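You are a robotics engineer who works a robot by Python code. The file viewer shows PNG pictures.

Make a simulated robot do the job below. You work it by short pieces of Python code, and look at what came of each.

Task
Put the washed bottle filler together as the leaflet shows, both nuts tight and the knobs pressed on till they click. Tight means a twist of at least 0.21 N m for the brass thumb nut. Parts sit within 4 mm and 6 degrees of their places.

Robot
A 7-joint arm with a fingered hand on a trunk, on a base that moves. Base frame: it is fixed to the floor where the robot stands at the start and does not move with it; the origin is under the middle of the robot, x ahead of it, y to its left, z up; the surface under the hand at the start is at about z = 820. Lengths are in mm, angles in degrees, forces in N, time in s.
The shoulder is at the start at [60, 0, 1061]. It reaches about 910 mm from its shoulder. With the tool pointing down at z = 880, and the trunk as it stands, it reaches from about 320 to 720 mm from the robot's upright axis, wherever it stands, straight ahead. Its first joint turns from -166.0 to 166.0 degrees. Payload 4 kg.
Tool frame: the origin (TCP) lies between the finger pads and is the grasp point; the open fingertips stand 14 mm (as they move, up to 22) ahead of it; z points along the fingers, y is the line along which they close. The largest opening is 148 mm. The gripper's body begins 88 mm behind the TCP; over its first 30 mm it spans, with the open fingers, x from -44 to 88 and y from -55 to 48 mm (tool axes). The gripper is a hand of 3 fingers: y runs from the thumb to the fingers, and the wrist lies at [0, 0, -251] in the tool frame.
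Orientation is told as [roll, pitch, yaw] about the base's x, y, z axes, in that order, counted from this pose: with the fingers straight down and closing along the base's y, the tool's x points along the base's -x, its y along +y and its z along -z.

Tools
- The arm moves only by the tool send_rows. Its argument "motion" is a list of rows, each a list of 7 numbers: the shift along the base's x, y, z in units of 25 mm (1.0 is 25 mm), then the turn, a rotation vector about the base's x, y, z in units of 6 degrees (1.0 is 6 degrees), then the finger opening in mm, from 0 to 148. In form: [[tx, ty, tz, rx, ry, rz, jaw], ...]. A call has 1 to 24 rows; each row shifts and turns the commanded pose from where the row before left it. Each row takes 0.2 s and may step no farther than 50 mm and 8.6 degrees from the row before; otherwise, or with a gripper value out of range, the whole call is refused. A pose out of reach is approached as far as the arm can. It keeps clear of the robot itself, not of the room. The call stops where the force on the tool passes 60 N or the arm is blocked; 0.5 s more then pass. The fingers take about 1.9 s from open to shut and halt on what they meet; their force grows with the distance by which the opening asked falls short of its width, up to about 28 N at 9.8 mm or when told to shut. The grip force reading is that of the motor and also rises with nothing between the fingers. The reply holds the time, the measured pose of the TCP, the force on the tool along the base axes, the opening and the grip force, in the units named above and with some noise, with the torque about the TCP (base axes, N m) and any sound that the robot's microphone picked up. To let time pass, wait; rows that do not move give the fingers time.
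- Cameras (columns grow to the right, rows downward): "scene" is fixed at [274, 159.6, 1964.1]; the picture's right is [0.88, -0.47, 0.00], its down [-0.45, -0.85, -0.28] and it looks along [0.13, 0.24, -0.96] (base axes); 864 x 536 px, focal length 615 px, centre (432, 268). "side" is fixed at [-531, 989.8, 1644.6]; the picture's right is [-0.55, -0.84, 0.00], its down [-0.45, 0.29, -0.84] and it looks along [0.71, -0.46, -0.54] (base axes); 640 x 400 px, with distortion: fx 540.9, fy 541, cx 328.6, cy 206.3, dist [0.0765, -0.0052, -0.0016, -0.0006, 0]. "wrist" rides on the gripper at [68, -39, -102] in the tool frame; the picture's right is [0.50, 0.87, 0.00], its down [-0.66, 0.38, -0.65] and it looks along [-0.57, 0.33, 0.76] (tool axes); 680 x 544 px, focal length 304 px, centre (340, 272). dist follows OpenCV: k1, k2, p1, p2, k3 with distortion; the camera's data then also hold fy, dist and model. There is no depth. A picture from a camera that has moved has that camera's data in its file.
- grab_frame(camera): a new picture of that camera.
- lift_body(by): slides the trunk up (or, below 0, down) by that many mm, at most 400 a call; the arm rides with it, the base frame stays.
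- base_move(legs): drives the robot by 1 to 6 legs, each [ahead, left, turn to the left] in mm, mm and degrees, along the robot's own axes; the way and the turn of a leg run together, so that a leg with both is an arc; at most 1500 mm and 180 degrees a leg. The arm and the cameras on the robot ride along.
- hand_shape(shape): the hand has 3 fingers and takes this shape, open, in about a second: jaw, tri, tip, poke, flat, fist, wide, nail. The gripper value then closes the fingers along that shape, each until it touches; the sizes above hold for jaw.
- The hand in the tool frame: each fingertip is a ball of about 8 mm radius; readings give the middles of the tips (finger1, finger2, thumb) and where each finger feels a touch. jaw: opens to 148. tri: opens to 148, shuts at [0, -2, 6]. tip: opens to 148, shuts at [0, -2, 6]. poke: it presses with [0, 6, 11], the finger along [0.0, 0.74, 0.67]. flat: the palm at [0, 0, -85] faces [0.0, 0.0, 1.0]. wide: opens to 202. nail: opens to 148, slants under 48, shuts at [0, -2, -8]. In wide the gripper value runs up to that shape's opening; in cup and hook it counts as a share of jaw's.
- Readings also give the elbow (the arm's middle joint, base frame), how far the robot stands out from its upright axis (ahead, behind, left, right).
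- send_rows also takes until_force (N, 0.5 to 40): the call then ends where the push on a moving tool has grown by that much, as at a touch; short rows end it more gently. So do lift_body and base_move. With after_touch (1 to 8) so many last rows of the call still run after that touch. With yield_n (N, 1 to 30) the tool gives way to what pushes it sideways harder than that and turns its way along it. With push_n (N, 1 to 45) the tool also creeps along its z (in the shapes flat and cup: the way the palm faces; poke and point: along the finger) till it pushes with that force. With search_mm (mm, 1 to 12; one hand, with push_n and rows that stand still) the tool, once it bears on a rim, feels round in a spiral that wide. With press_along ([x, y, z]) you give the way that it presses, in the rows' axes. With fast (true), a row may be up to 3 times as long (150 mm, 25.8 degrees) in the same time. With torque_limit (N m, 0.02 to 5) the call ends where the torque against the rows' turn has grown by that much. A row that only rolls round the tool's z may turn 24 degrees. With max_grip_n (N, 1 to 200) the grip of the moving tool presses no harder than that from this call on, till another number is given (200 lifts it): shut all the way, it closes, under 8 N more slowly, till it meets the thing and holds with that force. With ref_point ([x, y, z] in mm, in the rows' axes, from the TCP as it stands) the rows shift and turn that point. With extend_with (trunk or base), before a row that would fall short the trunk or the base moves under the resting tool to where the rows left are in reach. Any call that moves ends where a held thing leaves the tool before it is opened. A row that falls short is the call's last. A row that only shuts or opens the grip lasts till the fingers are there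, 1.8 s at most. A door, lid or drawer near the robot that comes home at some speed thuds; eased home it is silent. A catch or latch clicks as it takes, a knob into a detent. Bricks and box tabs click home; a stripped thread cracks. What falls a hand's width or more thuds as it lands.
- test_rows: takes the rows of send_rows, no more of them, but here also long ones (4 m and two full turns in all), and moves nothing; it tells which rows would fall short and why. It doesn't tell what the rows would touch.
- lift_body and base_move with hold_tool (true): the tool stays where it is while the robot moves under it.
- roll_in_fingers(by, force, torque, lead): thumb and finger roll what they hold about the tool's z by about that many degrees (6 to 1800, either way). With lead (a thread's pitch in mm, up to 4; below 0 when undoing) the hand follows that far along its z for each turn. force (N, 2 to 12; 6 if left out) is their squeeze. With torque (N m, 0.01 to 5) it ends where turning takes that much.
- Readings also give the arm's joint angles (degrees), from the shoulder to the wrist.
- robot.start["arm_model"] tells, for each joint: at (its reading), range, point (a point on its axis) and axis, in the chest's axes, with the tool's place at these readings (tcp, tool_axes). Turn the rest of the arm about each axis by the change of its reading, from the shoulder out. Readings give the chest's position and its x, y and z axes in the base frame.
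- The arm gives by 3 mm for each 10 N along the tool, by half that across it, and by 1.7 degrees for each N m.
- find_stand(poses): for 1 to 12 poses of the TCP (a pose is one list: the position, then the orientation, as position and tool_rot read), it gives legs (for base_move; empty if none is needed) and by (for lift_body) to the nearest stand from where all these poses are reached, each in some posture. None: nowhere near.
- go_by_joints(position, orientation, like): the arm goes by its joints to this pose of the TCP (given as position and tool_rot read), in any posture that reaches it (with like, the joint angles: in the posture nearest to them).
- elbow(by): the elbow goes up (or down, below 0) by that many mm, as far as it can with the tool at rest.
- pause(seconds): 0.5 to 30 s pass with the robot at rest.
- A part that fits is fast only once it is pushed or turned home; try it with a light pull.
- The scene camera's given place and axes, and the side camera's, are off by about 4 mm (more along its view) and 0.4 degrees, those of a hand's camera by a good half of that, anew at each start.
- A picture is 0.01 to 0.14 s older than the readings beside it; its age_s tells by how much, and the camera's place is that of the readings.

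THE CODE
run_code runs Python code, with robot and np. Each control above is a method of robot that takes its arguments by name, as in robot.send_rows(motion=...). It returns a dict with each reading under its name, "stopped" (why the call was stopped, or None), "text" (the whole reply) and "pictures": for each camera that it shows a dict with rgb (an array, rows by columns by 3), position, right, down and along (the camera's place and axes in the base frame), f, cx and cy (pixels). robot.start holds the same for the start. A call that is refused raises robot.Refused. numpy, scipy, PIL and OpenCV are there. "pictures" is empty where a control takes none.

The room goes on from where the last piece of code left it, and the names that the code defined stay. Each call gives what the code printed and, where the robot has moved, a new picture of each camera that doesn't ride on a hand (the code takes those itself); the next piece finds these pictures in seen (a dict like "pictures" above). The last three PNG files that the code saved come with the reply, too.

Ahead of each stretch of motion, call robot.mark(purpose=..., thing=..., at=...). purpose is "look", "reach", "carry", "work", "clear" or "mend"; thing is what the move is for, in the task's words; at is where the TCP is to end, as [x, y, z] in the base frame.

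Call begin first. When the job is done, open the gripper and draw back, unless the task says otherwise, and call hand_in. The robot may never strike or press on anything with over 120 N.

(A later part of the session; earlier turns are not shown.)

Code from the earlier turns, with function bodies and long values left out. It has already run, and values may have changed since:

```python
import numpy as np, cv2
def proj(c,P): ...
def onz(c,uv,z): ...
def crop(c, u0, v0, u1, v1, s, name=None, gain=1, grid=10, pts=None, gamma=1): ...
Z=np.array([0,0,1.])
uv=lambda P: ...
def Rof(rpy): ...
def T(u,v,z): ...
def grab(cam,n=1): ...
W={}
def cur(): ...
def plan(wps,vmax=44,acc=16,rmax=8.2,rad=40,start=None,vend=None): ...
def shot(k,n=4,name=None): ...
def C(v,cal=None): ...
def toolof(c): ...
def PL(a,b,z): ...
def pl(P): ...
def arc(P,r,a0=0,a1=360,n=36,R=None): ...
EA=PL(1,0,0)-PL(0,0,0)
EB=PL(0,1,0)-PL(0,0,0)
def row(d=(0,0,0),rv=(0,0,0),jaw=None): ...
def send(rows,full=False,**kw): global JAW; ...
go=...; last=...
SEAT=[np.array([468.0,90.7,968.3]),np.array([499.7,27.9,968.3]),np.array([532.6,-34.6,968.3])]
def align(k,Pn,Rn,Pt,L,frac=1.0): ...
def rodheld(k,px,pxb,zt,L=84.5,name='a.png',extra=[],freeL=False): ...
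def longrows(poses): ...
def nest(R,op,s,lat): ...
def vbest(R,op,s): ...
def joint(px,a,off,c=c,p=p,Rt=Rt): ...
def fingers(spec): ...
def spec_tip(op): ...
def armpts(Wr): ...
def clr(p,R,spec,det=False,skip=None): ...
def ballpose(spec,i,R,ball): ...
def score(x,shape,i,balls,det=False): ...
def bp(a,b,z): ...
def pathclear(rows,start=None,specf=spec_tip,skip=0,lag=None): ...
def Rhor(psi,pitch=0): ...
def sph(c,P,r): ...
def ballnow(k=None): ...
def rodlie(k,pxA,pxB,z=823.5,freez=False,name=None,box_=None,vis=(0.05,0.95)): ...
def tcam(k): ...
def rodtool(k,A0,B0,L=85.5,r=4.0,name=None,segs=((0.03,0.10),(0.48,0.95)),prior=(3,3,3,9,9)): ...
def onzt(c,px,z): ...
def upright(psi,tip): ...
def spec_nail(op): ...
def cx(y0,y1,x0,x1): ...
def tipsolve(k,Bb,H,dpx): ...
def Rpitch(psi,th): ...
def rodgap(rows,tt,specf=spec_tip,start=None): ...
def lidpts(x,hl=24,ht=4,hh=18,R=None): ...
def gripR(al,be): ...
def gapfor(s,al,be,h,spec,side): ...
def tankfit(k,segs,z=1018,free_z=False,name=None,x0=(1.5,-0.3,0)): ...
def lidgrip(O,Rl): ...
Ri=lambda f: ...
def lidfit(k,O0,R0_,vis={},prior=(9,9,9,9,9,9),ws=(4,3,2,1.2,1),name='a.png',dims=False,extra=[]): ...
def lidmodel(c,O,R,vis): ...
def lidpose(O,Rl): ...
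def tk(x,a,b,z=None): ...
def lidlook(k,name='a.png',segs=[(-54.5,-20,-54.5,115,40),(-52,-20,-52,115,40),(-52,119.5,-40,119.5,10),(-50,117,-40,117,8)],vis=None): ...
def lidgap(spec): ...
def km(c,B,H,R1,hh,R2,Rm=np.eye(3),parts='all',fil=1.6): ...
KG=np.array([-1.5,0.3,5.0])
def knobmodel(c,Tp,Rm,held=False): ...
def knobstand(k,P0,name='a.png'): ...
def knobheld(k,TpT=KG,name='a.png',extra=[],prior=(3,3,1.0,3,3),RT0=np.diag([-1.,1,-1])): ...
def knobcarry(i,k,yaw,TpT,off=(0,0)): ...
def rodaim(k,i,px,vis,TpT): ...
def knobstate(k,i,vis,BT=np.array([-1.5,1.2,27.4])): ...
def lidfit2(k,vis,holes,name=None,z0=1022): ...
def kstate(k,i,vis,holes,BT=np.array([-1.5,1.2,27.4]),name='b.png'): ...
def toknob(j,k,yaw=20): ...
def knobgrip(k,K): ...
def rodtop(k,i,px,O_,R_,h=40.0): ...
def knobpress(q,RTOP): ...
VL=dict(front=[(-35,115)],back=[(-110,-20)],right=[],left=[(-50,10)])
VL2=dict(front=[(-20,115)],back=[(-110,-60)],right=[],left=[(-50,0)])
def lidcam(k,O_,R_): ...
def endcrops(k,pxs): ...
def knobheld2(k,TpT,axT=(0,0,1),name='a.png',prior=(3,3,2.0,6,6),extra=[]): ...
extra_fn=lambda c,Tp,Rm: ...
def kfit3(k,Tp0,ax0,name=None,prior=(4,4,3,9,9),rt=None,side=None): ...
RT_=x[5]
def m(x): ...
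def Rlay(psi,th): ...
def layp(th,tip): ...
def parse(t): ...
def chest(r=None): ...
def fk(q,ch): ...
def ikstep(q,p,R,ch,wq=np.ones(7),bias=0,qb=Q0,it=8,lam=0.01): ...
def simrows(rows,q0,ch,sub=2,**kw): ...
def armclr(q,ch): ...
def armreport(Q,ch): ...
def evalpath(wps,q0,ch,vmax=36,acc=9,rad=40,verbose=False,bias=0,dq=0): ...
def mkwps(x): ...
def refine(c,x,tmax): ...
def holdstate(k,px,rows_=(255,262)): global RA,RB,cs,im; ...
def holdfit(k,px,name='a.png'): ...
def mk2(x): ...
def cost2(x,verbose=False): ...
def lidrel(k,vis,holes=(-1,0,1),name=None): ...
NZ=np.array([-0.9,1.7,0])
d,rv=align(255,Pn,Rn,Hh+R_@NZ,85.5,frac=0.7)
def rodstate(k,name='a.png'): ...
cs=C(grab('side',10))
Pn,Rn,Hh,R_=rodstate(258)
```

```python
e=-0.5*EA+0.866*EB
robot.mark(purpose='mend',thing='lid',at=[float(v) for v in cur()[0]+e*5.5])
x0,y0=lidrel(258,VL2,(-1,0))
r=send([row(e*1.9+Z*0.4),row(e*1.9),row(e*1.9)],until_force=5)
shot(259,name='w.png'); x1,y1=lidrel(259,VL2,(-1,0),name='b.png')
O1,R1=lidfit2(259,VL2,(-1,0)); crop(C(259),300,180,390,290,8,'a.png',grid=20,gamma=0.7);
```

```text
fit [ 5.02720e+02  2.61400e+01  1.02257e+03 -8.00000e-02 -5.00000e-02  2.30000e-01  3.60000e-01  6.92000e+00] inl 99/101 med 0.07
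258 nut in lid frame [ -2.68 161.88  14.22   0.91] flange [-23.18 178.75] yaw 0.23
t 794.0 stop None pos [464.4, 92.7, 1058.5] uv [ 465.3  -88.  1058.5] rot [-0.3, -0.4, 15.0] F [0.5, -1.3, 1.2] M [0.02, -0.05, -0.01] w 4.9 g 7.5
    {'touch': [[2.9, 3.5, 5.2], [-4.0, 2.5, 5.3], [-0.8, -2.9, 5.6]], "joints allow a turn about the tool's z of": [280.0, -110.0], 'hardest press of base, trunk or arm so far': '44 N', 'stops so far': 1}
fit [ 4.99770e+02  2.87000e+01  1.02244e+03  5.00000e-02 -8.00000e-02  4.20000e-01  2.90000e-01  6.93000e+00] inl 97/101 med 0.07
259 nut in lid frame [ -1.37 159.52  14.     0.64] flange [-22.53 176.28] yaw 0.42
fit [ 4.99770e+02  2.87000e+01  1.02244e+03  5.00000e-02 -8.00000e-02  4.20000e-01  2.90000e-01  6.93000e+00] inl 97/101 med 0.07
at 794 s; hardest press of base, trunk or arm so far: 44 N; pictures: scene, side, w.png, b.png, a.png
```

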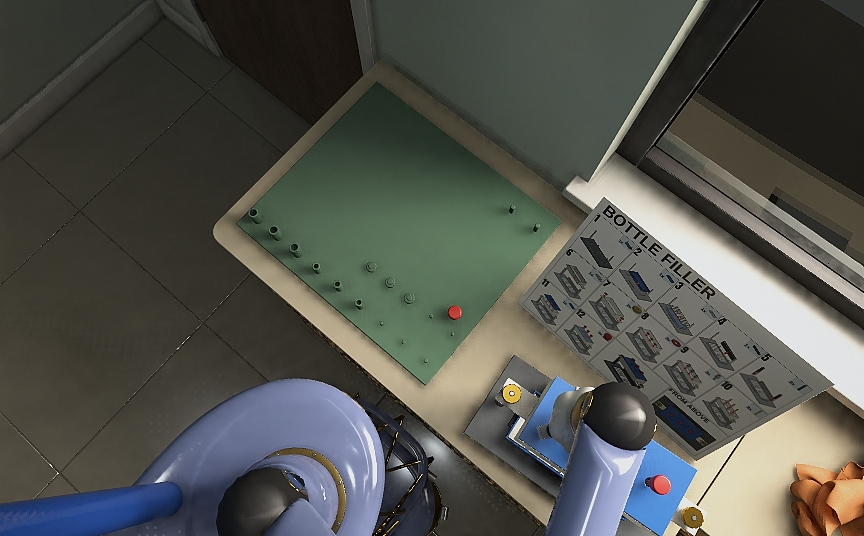

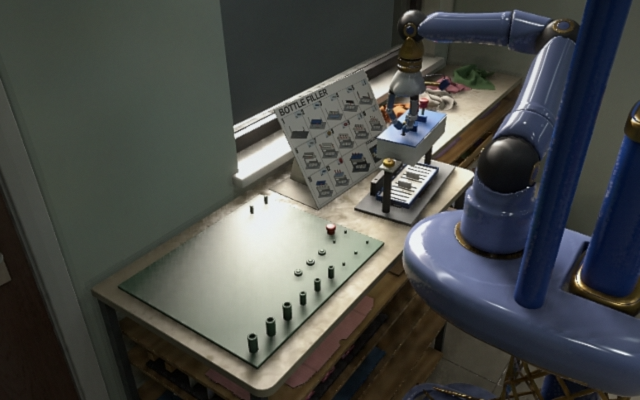

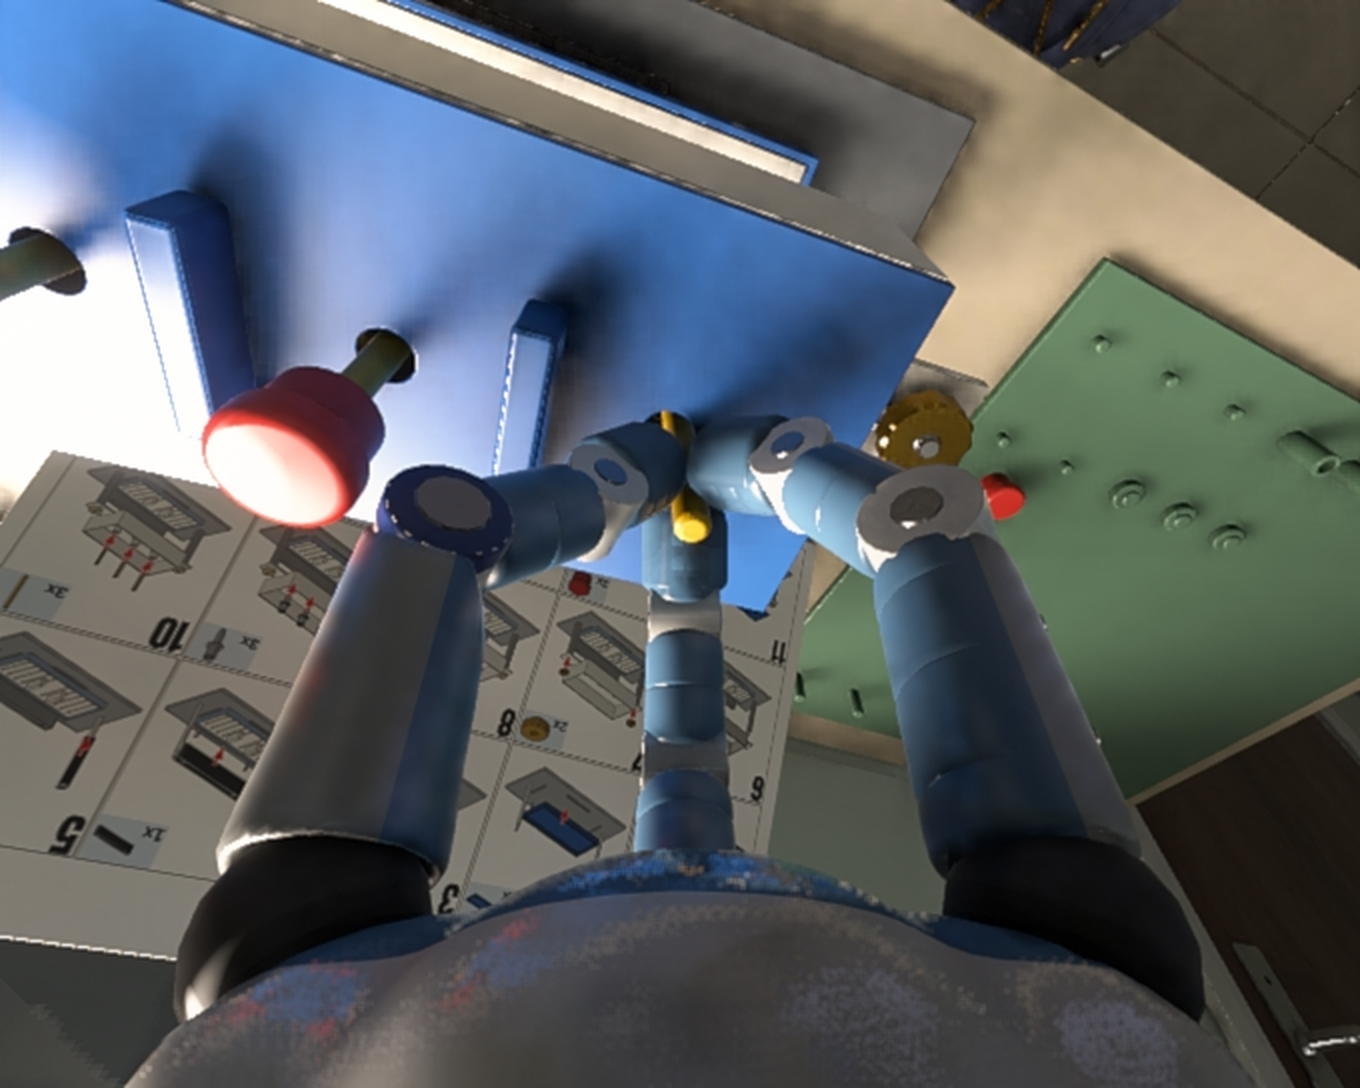

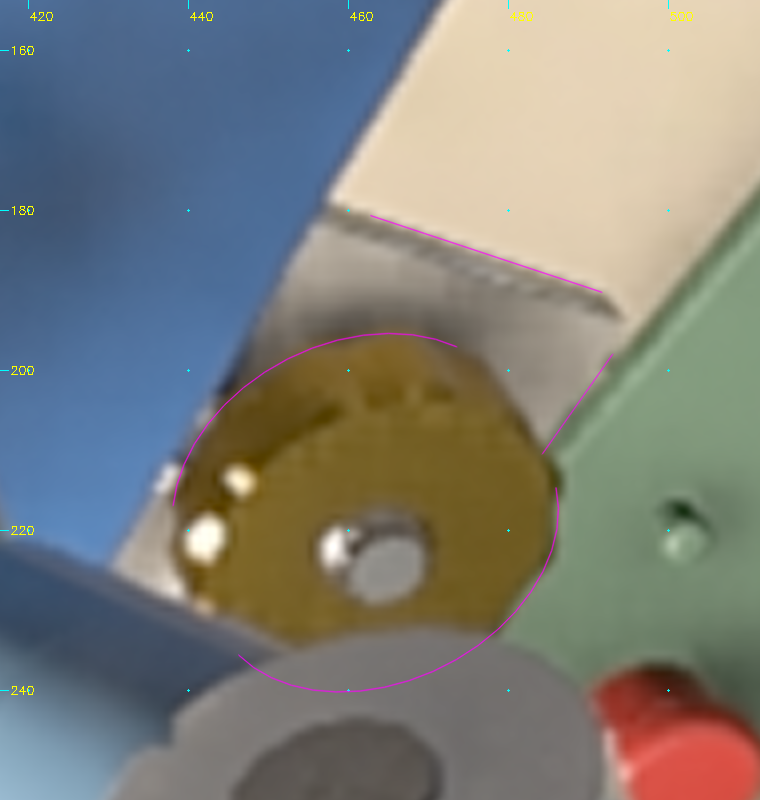

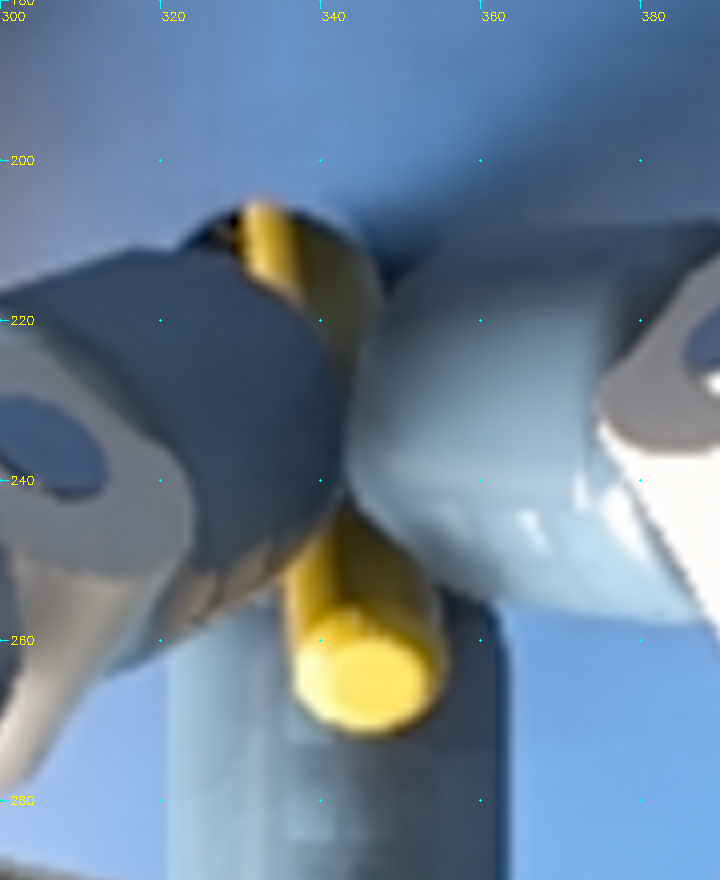

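```python
d=EA*2.2-EB*5.0
robot.mark(purpose='mend',thing='rod',at=[float(v) for v in cur()[0]+d])
r=send([row(d*0.5),row(d*0.5-Z*0.6)])
robot.mark(purpose='clear',thing='rod',at=[float(v) for v in cur()[0]+Z*35])
r=send([row(jaw=10),row(jaw=20)])
shot(260); crop(C(260),300,180,390,290,8,'a.png',grid=20,gamma=0.7)
sc4=C(grab('scene',3)); K0=onz(sc4,(455.3,312.7),846.5); print(uv(K0))
q0=last['joint angles']; ch=chest(); p0,Ra=cur(); Rg=Rof([0,0,20]); KN3=T(532,163,846.5); Pg=KN3-Rg@KG; Ph=Pg+Z*22; q=pl(Ph)
wps=[(p0+Z*42,None,22),(PL(q[0]*0.45,215,1098),Rg,42),(Ph+Z*65,Rg,42),(Ph,Rg,42)]
rows=plan(wps,vmax=46,acc=12,rad=[14,70,40]); print([x[1] for x in pathclear(rows)]); print(rodgap(rows,np.array([468,91,1065.]))[:6]); armreport(simrows(rows,q0,ch),ch)
```

```text
t 794.7 stop None pos [468.3, 90.4, 1057.7] uv [ 468.1  -91.6 1057.7] rot [-0.2, -0.4, 14.9] F [-0.7, 0.1, 1.4] M [-0.03, 0.02, -0.03] w 4.9 g 8.0
    {'touch': [[3.4, 3.5, 6.0], [-3.5, 3.4, 4.4], [-0.9, -2.8, 5.0]], "joints allow a turn about the tool's z of": [280.0, -110.0], 'hardest press of base, trunk or arm so far': '44 N', 'stops so far': 1}
t 796.1 stop None pos [468.3, 90.4, 1057.4] uv [ 468.1  -91.6 1057.4] rot [-0.3, -0.5, 15.1] F [0.0, -0.2, -0.1] M [-0.01, 0.01, 0.0] w 19.4 g 0.0
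    {'mean force': [0.05, -0.18, 0.15], "joints allow a turn about the tool's z of": [280.0, -110.0], 'hardest press of base, trunk or arm so far': '44 N', 'stops so far': 1}
[527.7 162.1 846.5]
[-9.4, 8.6, 22.0, 38.3, 66.9, 72.5, 58.9, 59.0, 66.8, 83.4, 69.1, 49.0, 40.7]
[ 5.7  9.5 13.4 36.8 68.8 95.1]
[ 92  62  97 106 -62  88 -68] tcp [ 467  -91 1066] E [ 145 -144 1307] knobs 82 tank 134
[ 92  61  99 104 -60  90 -69] tcp [ 467  -91 1086] E [ 145 -139 1314] knobs 102 tank 154
[ 91  59 101 105 -58  91 -67] tcp [ 471  -68 1099] E [ 152 -133 1324] knobs 115 tank 167
[ 88  58 101 108 -56  90 -62] tcp [ 478  -25 1099] E [ 169 -126 1331] knobs 122 tank 167
[ 83  56 101 110 -55  88 -57] tcp [ 486   19 1095] E [ 190 -116 1338] knobs 135 tank 171
[ 77  56  99 113 -55  84 -51] tcp [ 495   60 1078] E [ 216 -107 1339] knobs 144 tank 169
[ 72  56  95 115 -57  80 -46] tcp [ 504   91 1046] E [ 244 -100 1334] knobs 148 tank 159
[ 66  58  89 116 -61  76 -41] tcp [ 513  116 1010] E [ 272  -93 1323] nut 137 tank 149
[ 60  60  84 117 -65  72 -37] tcp [522 141 972] E [ 301  -82 1309] nut 125 tank 150
[ 54  63  78 117 -69  69 -33] tcp [528 159 934] E [ 327  -73 1291] nut 118 tank 154
[ 52  65  74 117 -73  66 -31] tcp [530 163 902] E [ 340  -71 1275] nut 110 tank 149
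[ 51  67  72 117 -76  64 -29] tcp [530 163 882] E [ 346  -70 1265] nut 105 tank 135
[ 51  68  71 117 -77  64 -29] tcp [530 163 874] E [ 348  -70 1260] knobs 101 tank 130
at 796 s; hardest press of base, trunk or arm so far: 44 N; pictures: scene, side, a.png
```

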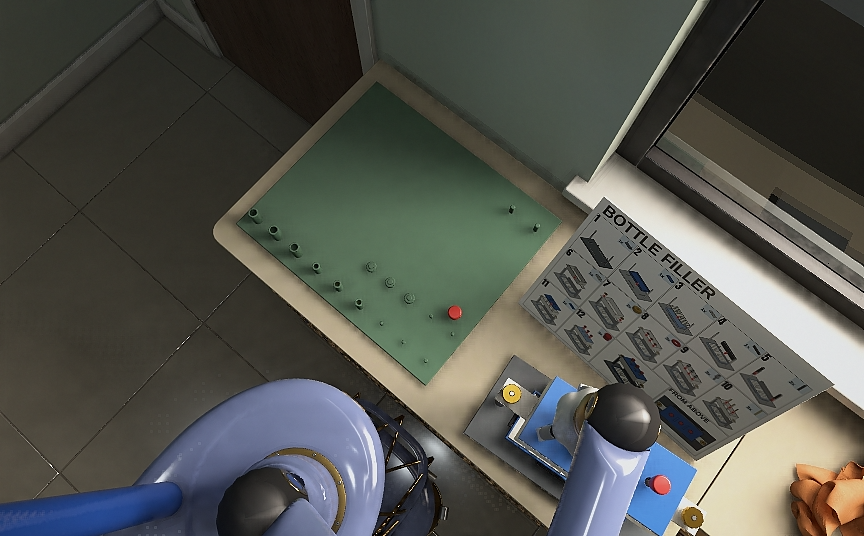

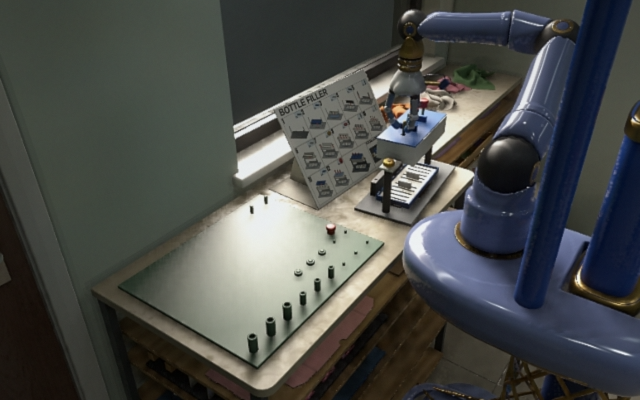

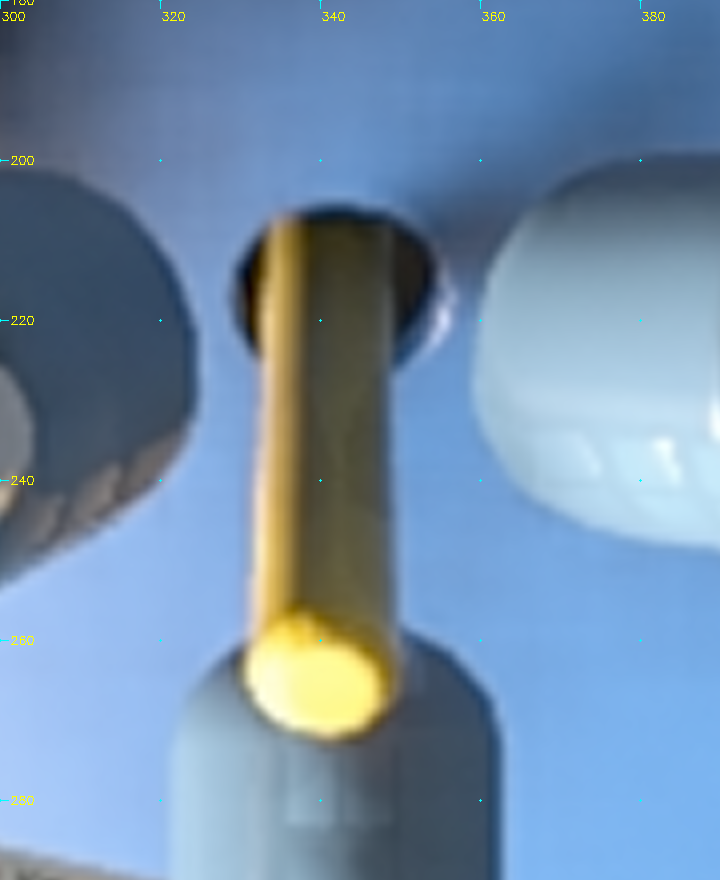

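```python
import inspect
print(wps)
print(cur())
```

```text
[(array([ 468.3,   90.4, 1099.4]), None, 22), (array([ 435.33178285,  237.39733946, 1098.        ]), array([[-0.93969262, -0.34202014,  0.        ],
       [-0.34202014,  0.93969262,  0.        ],
       [ 0.        ,  0.        , -1.        ]]), 42), (array([430.89400301, 349.62673799, 938.5       ]), array([[-0.93969262, -0.34202014,  0.        ],
       [-0.34202014,  0.93969262,  0.        ],
       [ 0.        ,  0.        , -1.        ]]), 42), (array([430.89400301, 349.62673799, 873.5       ]), array([[-0.93969262, -0.34202014,  0.        ],
       [-0.34202014,  0.93969262,  0.        ],
       [ 0.        ,  0.        , -1.        ]]), 42)]
(array([ 468.3,   90.4, 1057.4]), array([[-0.96543587, -0.26045682,  0.00978911],
       [-0.26049459,  0.9654713 , -0.00278191],
       [-0.00872654, -0.00523576, -0.99994822]]))
at 796 s; hardest press of base, trunk or arm so far: 44 N; pictures: none, as the robot has not moved
```

```python
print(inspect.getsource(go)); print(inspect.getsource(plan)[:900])
rows=plan(wps,vmax=46,acc=12,rad=[14,70,40]); print(len(rows))
Q=simrows(rows+[row((0,0,-11),jaw=42)]*2,last['joint angles'],chest()); armreport(Q,chest())
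print([x[1] for x in pathclear(rows)])
```

```text
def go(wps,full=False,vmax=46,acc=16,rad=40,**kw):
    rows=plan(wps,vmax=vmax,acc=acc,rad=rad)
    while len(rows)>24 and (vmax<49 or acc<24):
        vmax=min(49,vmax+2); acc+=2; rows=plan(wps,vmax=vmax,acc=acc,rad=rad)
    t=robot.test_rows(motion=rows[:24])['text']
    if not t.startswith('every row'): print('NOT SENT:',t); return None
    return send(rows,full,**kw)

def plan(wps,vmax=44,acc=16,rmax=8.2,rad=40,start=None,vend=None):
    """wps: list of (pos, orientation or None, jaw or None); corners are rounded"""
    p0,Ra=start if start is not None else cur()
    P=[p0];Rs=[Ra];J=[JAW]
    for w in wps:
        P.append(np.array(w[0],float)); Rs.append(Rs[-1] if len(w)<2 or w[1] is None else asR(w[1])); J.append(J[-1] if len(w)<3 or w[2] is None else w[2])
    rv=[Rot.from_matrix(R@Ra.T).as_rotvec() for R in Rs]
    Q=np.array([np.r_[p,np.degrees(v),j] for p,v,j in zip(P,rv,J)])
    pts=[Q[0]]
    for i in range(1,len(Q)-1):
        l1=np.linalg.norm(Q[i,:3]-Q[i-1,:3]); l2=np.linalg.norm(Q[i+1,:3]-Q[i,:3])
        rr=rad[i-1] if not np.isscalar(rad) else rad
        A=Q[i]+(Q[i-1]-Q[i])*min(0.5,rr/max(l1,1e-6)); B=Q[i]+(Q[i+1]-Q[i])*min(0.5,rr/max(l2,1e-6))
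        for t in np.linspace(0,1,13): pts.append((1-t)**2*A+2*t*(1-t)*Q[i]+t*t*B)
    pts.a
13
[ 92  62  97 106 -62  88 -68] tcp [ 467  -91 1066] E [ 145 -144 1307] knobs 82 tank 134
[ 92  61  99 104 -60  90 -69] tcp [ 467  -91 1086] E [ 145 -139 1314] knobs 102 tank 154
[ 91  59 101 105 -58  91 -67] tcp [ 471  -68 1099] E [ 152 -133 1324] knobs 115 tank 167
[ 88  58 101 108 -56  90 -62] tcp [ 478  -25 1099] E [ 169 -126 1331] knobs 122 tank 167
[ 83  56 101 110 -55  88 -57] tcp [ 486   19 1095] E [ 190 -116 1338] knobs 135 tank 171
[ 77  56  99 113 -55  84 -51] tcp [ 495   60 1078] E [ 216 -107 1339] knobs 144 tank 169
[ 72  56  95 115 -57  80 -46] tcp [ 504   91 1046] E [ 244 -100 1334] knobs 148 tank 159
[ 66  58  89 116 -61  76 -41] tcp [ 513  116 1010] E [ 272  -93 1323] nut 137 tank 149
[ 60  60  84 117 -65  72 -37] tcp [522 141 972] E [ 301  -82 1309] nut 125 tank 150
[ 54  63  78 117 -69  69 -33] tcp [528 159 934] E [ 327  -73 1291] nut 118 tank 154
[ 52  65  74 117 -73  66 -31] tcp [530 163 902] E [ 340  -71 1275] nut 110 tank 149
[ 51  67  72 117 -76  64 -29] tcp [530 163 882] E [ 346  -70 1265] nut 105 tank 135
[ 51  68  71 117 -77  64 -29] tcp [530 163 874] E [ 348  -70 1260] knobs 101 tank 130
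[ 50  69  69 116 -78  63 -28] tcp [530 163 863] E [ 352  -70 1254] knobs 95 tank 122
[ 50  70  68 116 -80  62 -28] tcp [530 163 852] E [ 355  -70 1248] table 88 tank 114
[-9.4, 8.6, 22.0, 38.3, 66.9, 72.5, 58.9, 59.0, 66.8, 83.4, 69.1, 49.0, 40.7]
at 796 s; hardest press of base, trunk or arm so far: 44 N; pictures: none, as the robot has not moved
```

```python
robot.mark(purpose='reach',thing='knob',at=[float(x) for x in wps[-1][0]-Z*22])
r=go(wps,vmax=46,acc=12,rad=[14,70,40]); print(r['joint angles'])
shot(261,name='w.png'); K=knobstand(261,KN3)
```

```text
t 799.2 stop None pos [428.8, 351.2, 872.7] uv [529.1 165.  872.7] rot [0.3, 0.4, 20.1] F [0.9, -0.8, -0.1] M [-0.02, -0.01, -0.02] w 41.9 g 0.0
    {"joints allow a turn about the tool's z of": [310.0, -140.0], 'hardest press of base, trunk or arm so far': '44 N', 'stops so far': 1}
[50.7, 68.4, 70.9, 116.4, -77.0, 64.1, -29.3]
fit [429.58 350.69 845.29] inl 56/70 med 0.22
[529.7 164.2 845.3] tool [-1.9610435  -0.12135285 28.00933969]
at 799 s; hardest press of base, trunk or arm so far: 44 N; pictures: scene, side, w.png, a.png
```

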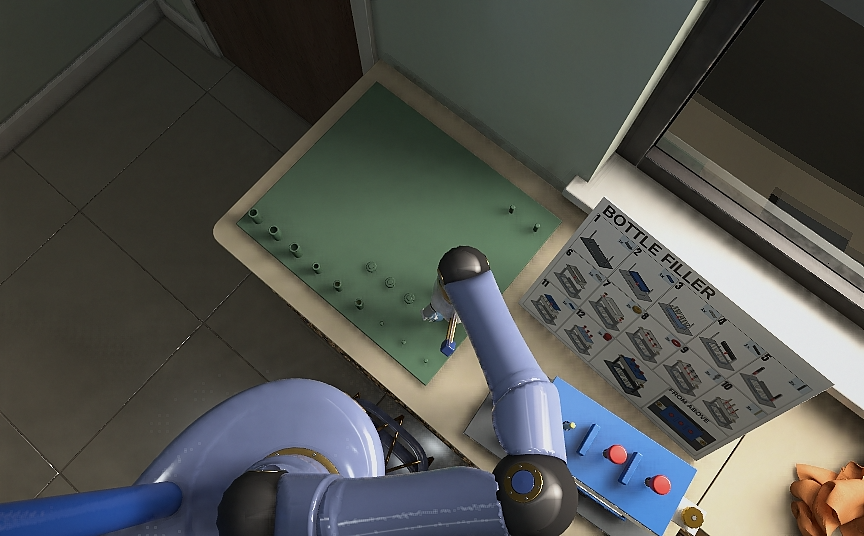

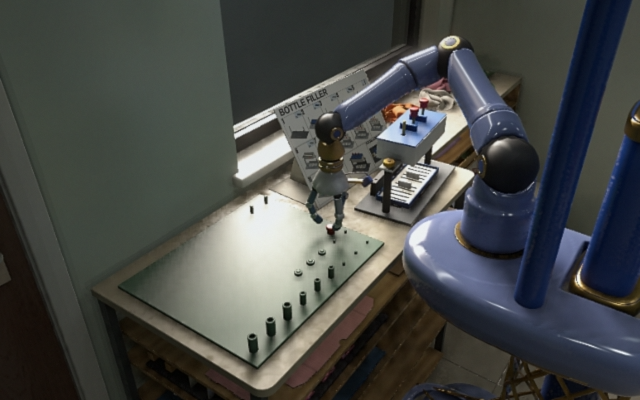

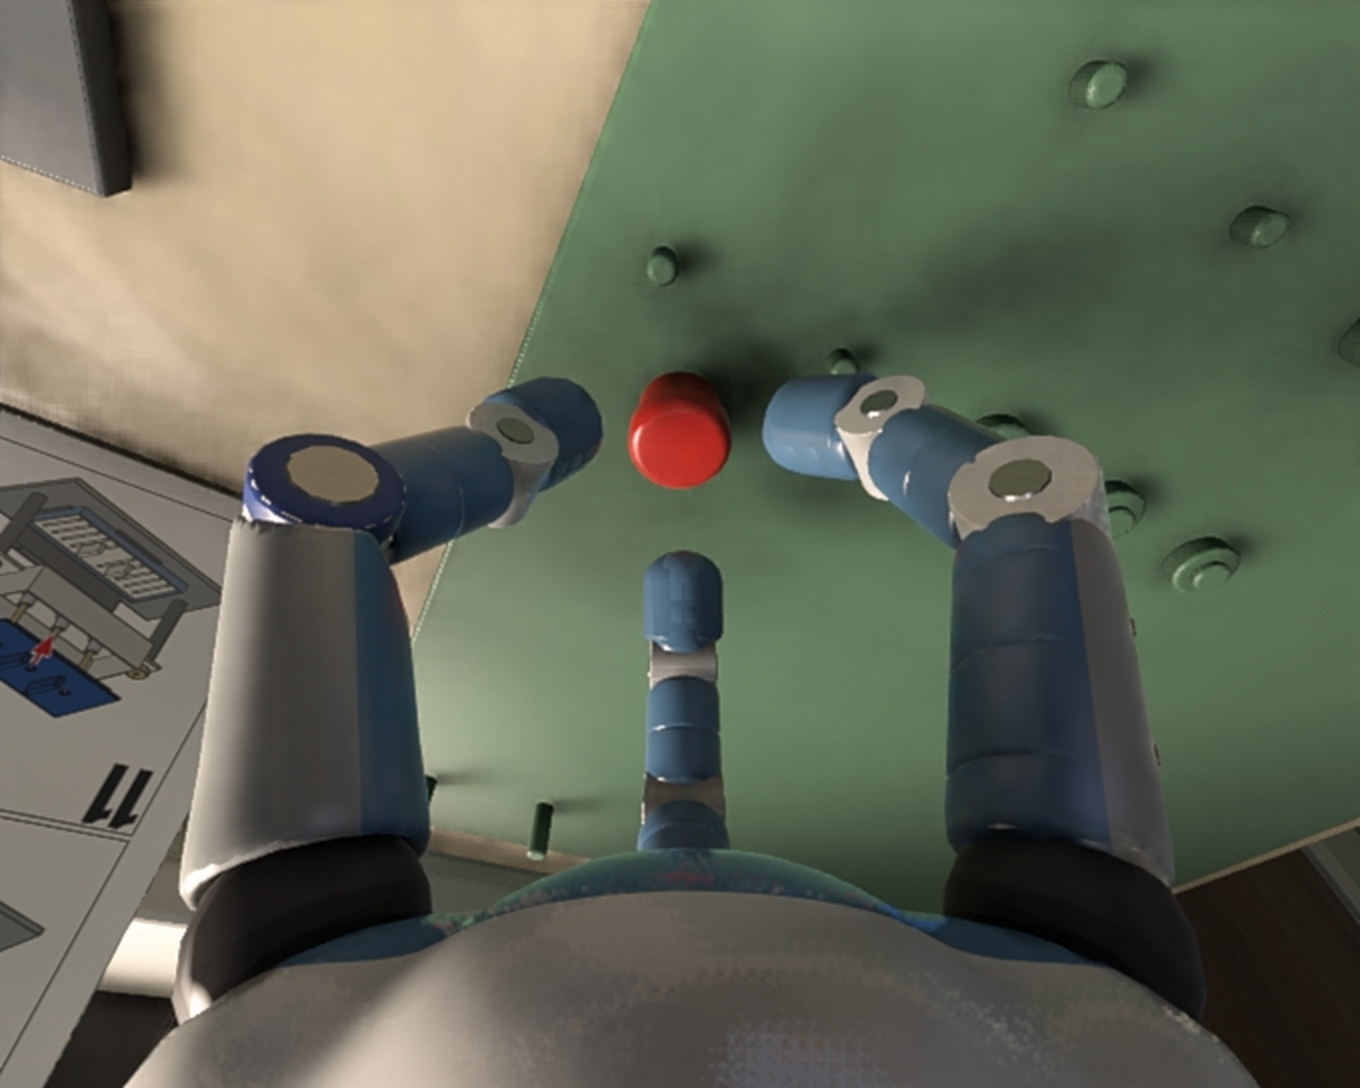

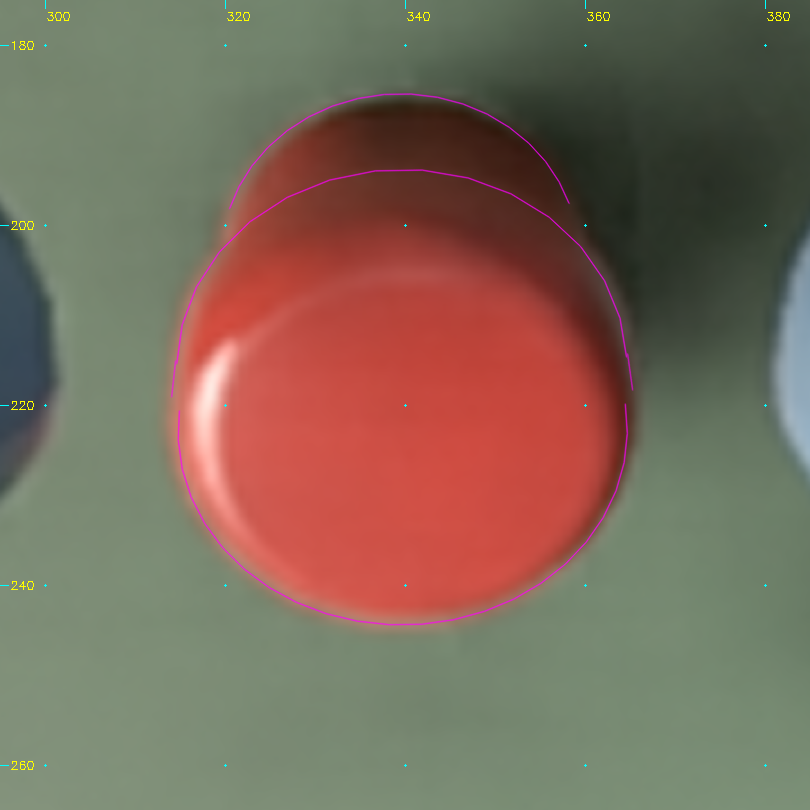

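```python
def knobgrip2(k,K):
    c=C(k); K=onz(c,proj(c,[K])[0],(K[2]+846.3)/2)
    p,Rt=toolof(W[k]); d=K-(p+Rt@KG); p0,_=cur(); print('d',d)
    assert np.linalg.norm(d[:2])<6 and abs(d[2]+22)<4
    r=go([(p0+[d[0],d[1],d[2]*0.45],None,None),(p0+d,None,36)],vmax=12,acc=5,rad=5)
    assert r is not None and not r['stopped']
    r=send([row(jaw=15)],max_grip_n=200); print(r['fingertips']); return r
r=knobgrip2(261,K); shot(262,name='w.png')
p,Rt=toolof(W[262]); Tp,Rm,x=kfit3(262,p+Rt@KG,(0,0),name='a.png',rt=RT_)
TpT=Rt.T@(Tp-p)
```

```text
d [  0.16309588  -0.40814157 -22.50882008]
t 800.4 stop None pos [429.8, 349.6, 850.7] uv [529.5 163.1 850.7] rot [0.3, 0.4, 20.1] F [0.6, 0.1, 0.0] M [-0.03, -0.01, 0.02] w 33.6 g 0.0
    {"joints allow a turn about the tool's z of": [310.0, -140.0], 'hardest press of base, trunk or arm so far': '44 N', 'stops so far': 1}
t 801.7 stop None pos [429.9, 349.6, 850.9] uv [529.6 163.1 850.9] rot [0.3, 0.4, 20.1] F [0.3, 0.4, 0.1] M [0.01, 0.01, 0.03] w 22.2 g 21.0
    {'mean force': [-0.13, 0.0, 0.26], 'touch': [[12.1, 7.0, 4.8], [-10.5, 7.4, 6.1], [-0.9, -11.4, 6.3]], "joints allow a turn about the tool's z of": [310.0, -140.0], 'hardest press of base, trunk or arm so far': '44 N', 'stops so far': 1}
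[[14.8, 9.5, 4.7], [-14.9, 9.2, 4.5], [0.7, -16.0, 4.6]]
fit [4.2826e+02 3.5051e+02 8.4653e+02 2.2000e-01 1.6400e+00] inl 63/80 med 0.18
262 top [428.26 350.51 846.53] axis [ 0.029 -0.004  1.   ] tool top [-1.81  1.44  5.92] bottom [-1.38  1.65 27.92]
at 802 s; hardest press of base, trunk or arm so far: 44 N; pictures: scene, side, w.png, a.png
```

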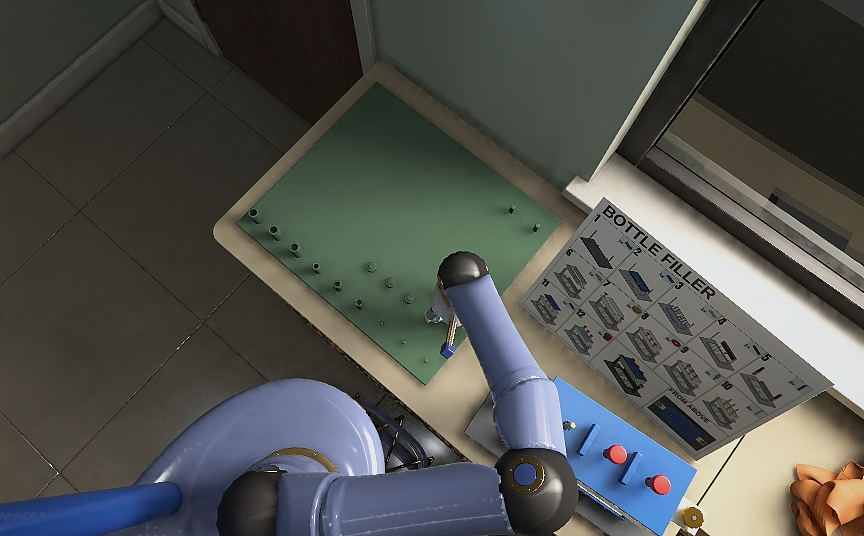

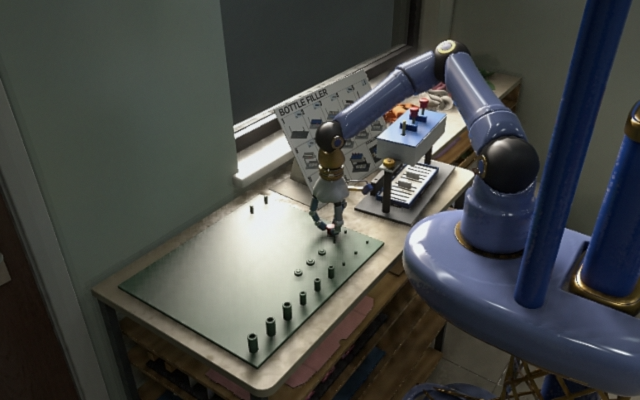

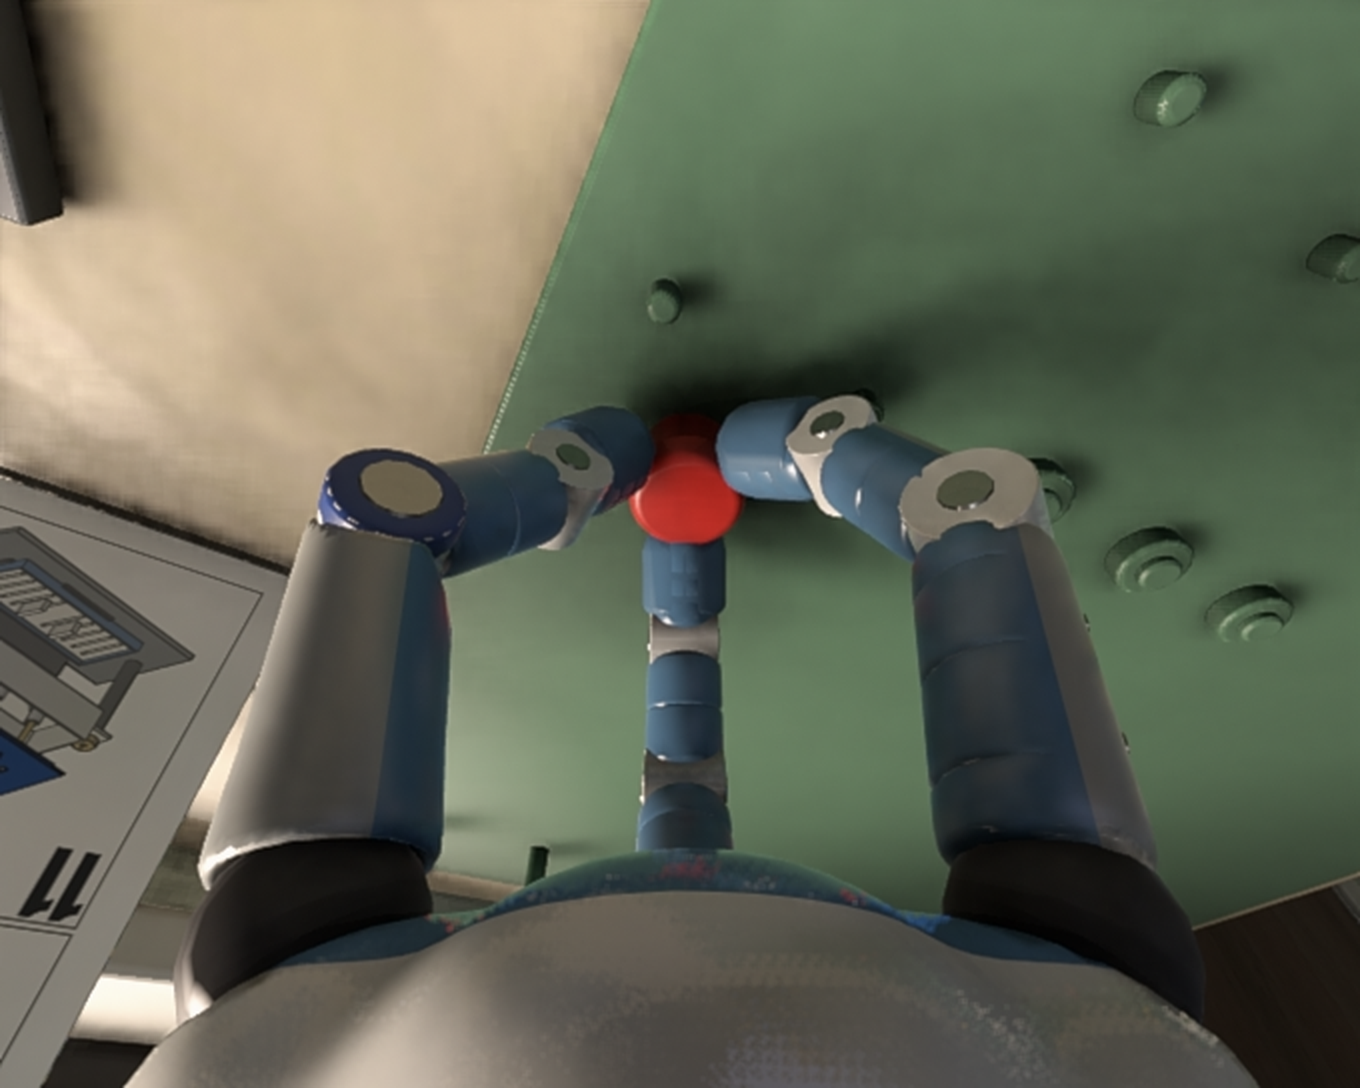

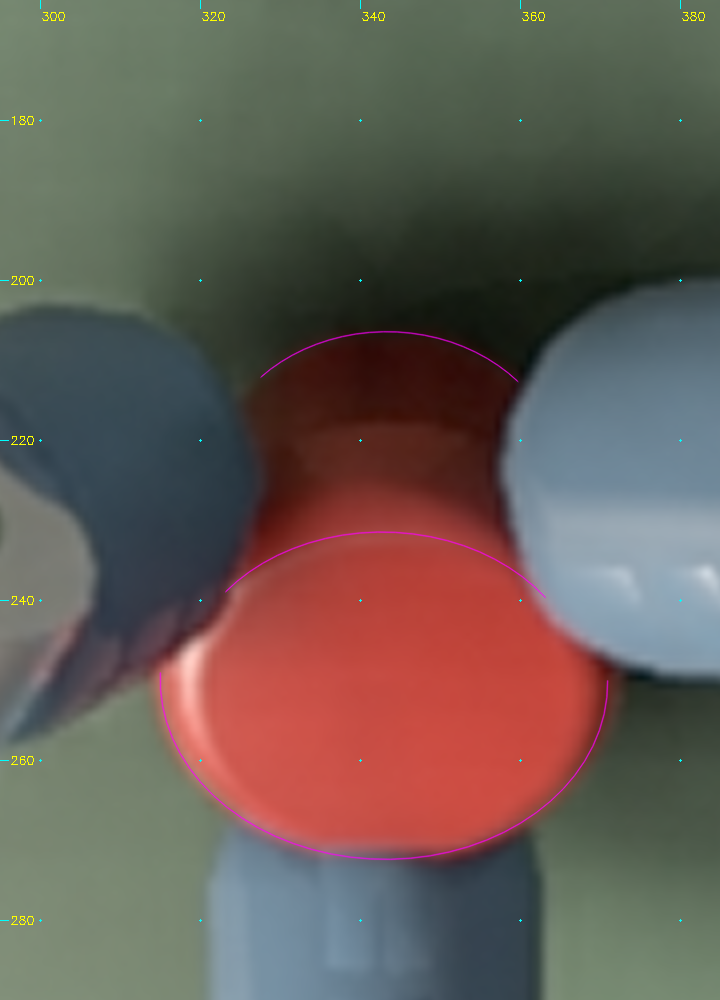

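```python
S_=np.r_[SEAT[0][:2],1060.5]; Rk=Rof([0,0,15]); Ph=S_+Z*(34+22)-Rk@TpT; p0,Ra=cur(); q=pl(p0)
wps=[(p0+Z*45,None,None),(PL(q[0]*0.45,205,1116),Rk,None),(Ph,Rk,None)]
rows=plan(wps,vmax=44,acc=11,rad=[25,70]); print(len(rows),Ph)
Q=simrows(rows+[row((0,0,-24),jaw=15)]*2,last['joint angles'],chest()); armreport(Q,chest())
print([x[1] for x in pathclear(rows)])
```

```text
14 [ 466.62623796   88.83696522 1122.42219542]
[ 50  69  69 116 -79  63 -29] tcp [529 163 859] E [ 353  -71 1252] knobs 92 tank 119
[ 51  68  71 117 -76  64 -30] tcp [529 163 876] E [ 348  -71 1262] knobs 102 tank 131
[ 53  65  74 117 -73  66 -31] tcp [528 158 903] E [ 336  -74 1277] nut 105 tank 147
[ 58  62  79 118 -69  68 -34] tcp [522 142 937] E [ 314  -83 1296] nut 104 tank 137
[ 63  59  83 118 -64  71 -38] tcp [516 123 973] E [ 288  -90 1313] nut 112 tank 134
[ 68  57  88 117 -60  75 -41] tcp [ 510  104 1008] E [ 263  -95 1328] nut 130 tank 139
[ 72  55  93 115 -56  78 -45] tcp [ 505   85 1044] E [ 240  -98 1340] knobs 142 tank 153
[ 77  54  98 112 -53  83 -48] tcp [ 498   64 1079] E [ 218 -100 1350] knobs 148 tank 171
[ 82  53 101 110 -52  87 -53] tcp [ 491   34 1105] E [ 196 -105 1353] knobs 150 tank 184
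[ 86  54 102 107 -52  90 -58] tcp [ 483   -4 1118] E [ 176 -112 1349] knobs 146 tank 188
[ 89  56 102 105 -54  91 -64] tcp [ 476  -41 1121] E [ 161 -120 1342] knobs 139 tank 189
[ 91  57 102 102 -55  93 -67] tcp [ 470  -68 1122] E [ 152 -125 1336] knobs 138 tank 190
[ 92  57 101 101 -56  94 -70] tcp [ 467  -85 1123] E [ 147 -128 1333] knobs 139 tank 191
[ 93  58 101 100 -56  94 -71] tcp [ 466  -92 1123] E [ 145 -129 1332] knobs 139 tank 191
[ 93  59  99 103 -58  91 -70] tcp [ 466  -92 1099] E [ 144 -135 1323] knobs 115 tank 167
[ 93  61  97 105 -60  89 -69] tcp [ 466  -92 1075] E [ 144 -140 1314] knobs 91 tank 143
[25.2, 42.6, 69.6, 72.8, 55.8, 54.9, 61.8, 77.3, 87.3, 71.4, 49.7, 44.0, 44.8, 45.1]
at 802 s; hardest press of base, trunk or arm so far: 44 N; pictures: none, as the robot has not moved
```

```python
r=knobcarry(0,263,15,TpT)
O,R=lidfit2(263,VL,(-1,0,1),name='b.png'); print(pl(O),O)
p,Rt=toolof(W[263]); Tp,Rm,x=kfit3(263,p+Rt@TpT,(0,0),name='a.png',rt=RT_)
print(proj(C(263),[O+R@np.array([0,70,40.4])]))
```

```text
[ 85 317 831][ 85 317 848][ 83 313 876][ 76 297 909][ 68 279 945][ 61 260 981][  53  242 1017][  45  221 1051][  35  192 1077][  24  155 1090][  13  119 1093][   6   92 1094][   1   75 1095][  -1   68 1095]
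[25.2, 42.6, 69.6, 72.8, 55.8, 54.9, 61.8, 77.3, 87.3, 71.4, 49.7, 44.0, 44.8, 45.1]
t 805.0 stop None pos [464.9, 88.2, 1122.6] uv [ 464.1  -92.4 1122.6] rot [-0.1, -0.1, 15.2] F [-0.8, 0.1, -0.4] M [-0.03, -0.01, 0.01] w 22.6 g 22.0
    {'touch': [[10.5, 7.5, 4.9], [-12.4, 6.2, 5.3], [-1.2, -11.4, 5.7]], "joints allow a turn about the tool's z of": [280.0, -110.0], 'hardest press of base, trunk or arm so far': '44 N', 'stops so far': 1}
[[15.2, 8.6, 3.8], [-16.7, 9.0, 4.9], [0.7, -16.0, 4.6]]
fit [ 5.00240e+02  2.84200e+01  1.02211e+03  8.00000e-02 -9.00000e-02  3.20000e-01  2.40000e-01  6.80000e+00] inl 129/126 med 0.10
[ 1.41000e+00 -6.70000e-01  1.02211e+03] [ 500.24216098   28.41510408 1022.10884162]
fit [ 4.65690e+02  9.03200e+01  1.11591e+03 -1.08000e+00 -5.80000e-01] inl 67/80 med 0.11
263 top [ 465.69   90.32 1115.91] axis [-0.01   0.019  1.   ] tool top [-2.21  2.24  6.74] bottom [-2.3   1.85 28.74]
[[340.83620294 200.38791963]]
at 805 s; hardest press of base, trunk or arm so far: 44 N; pictures: scene, side, w.png, b.png, a.png
```

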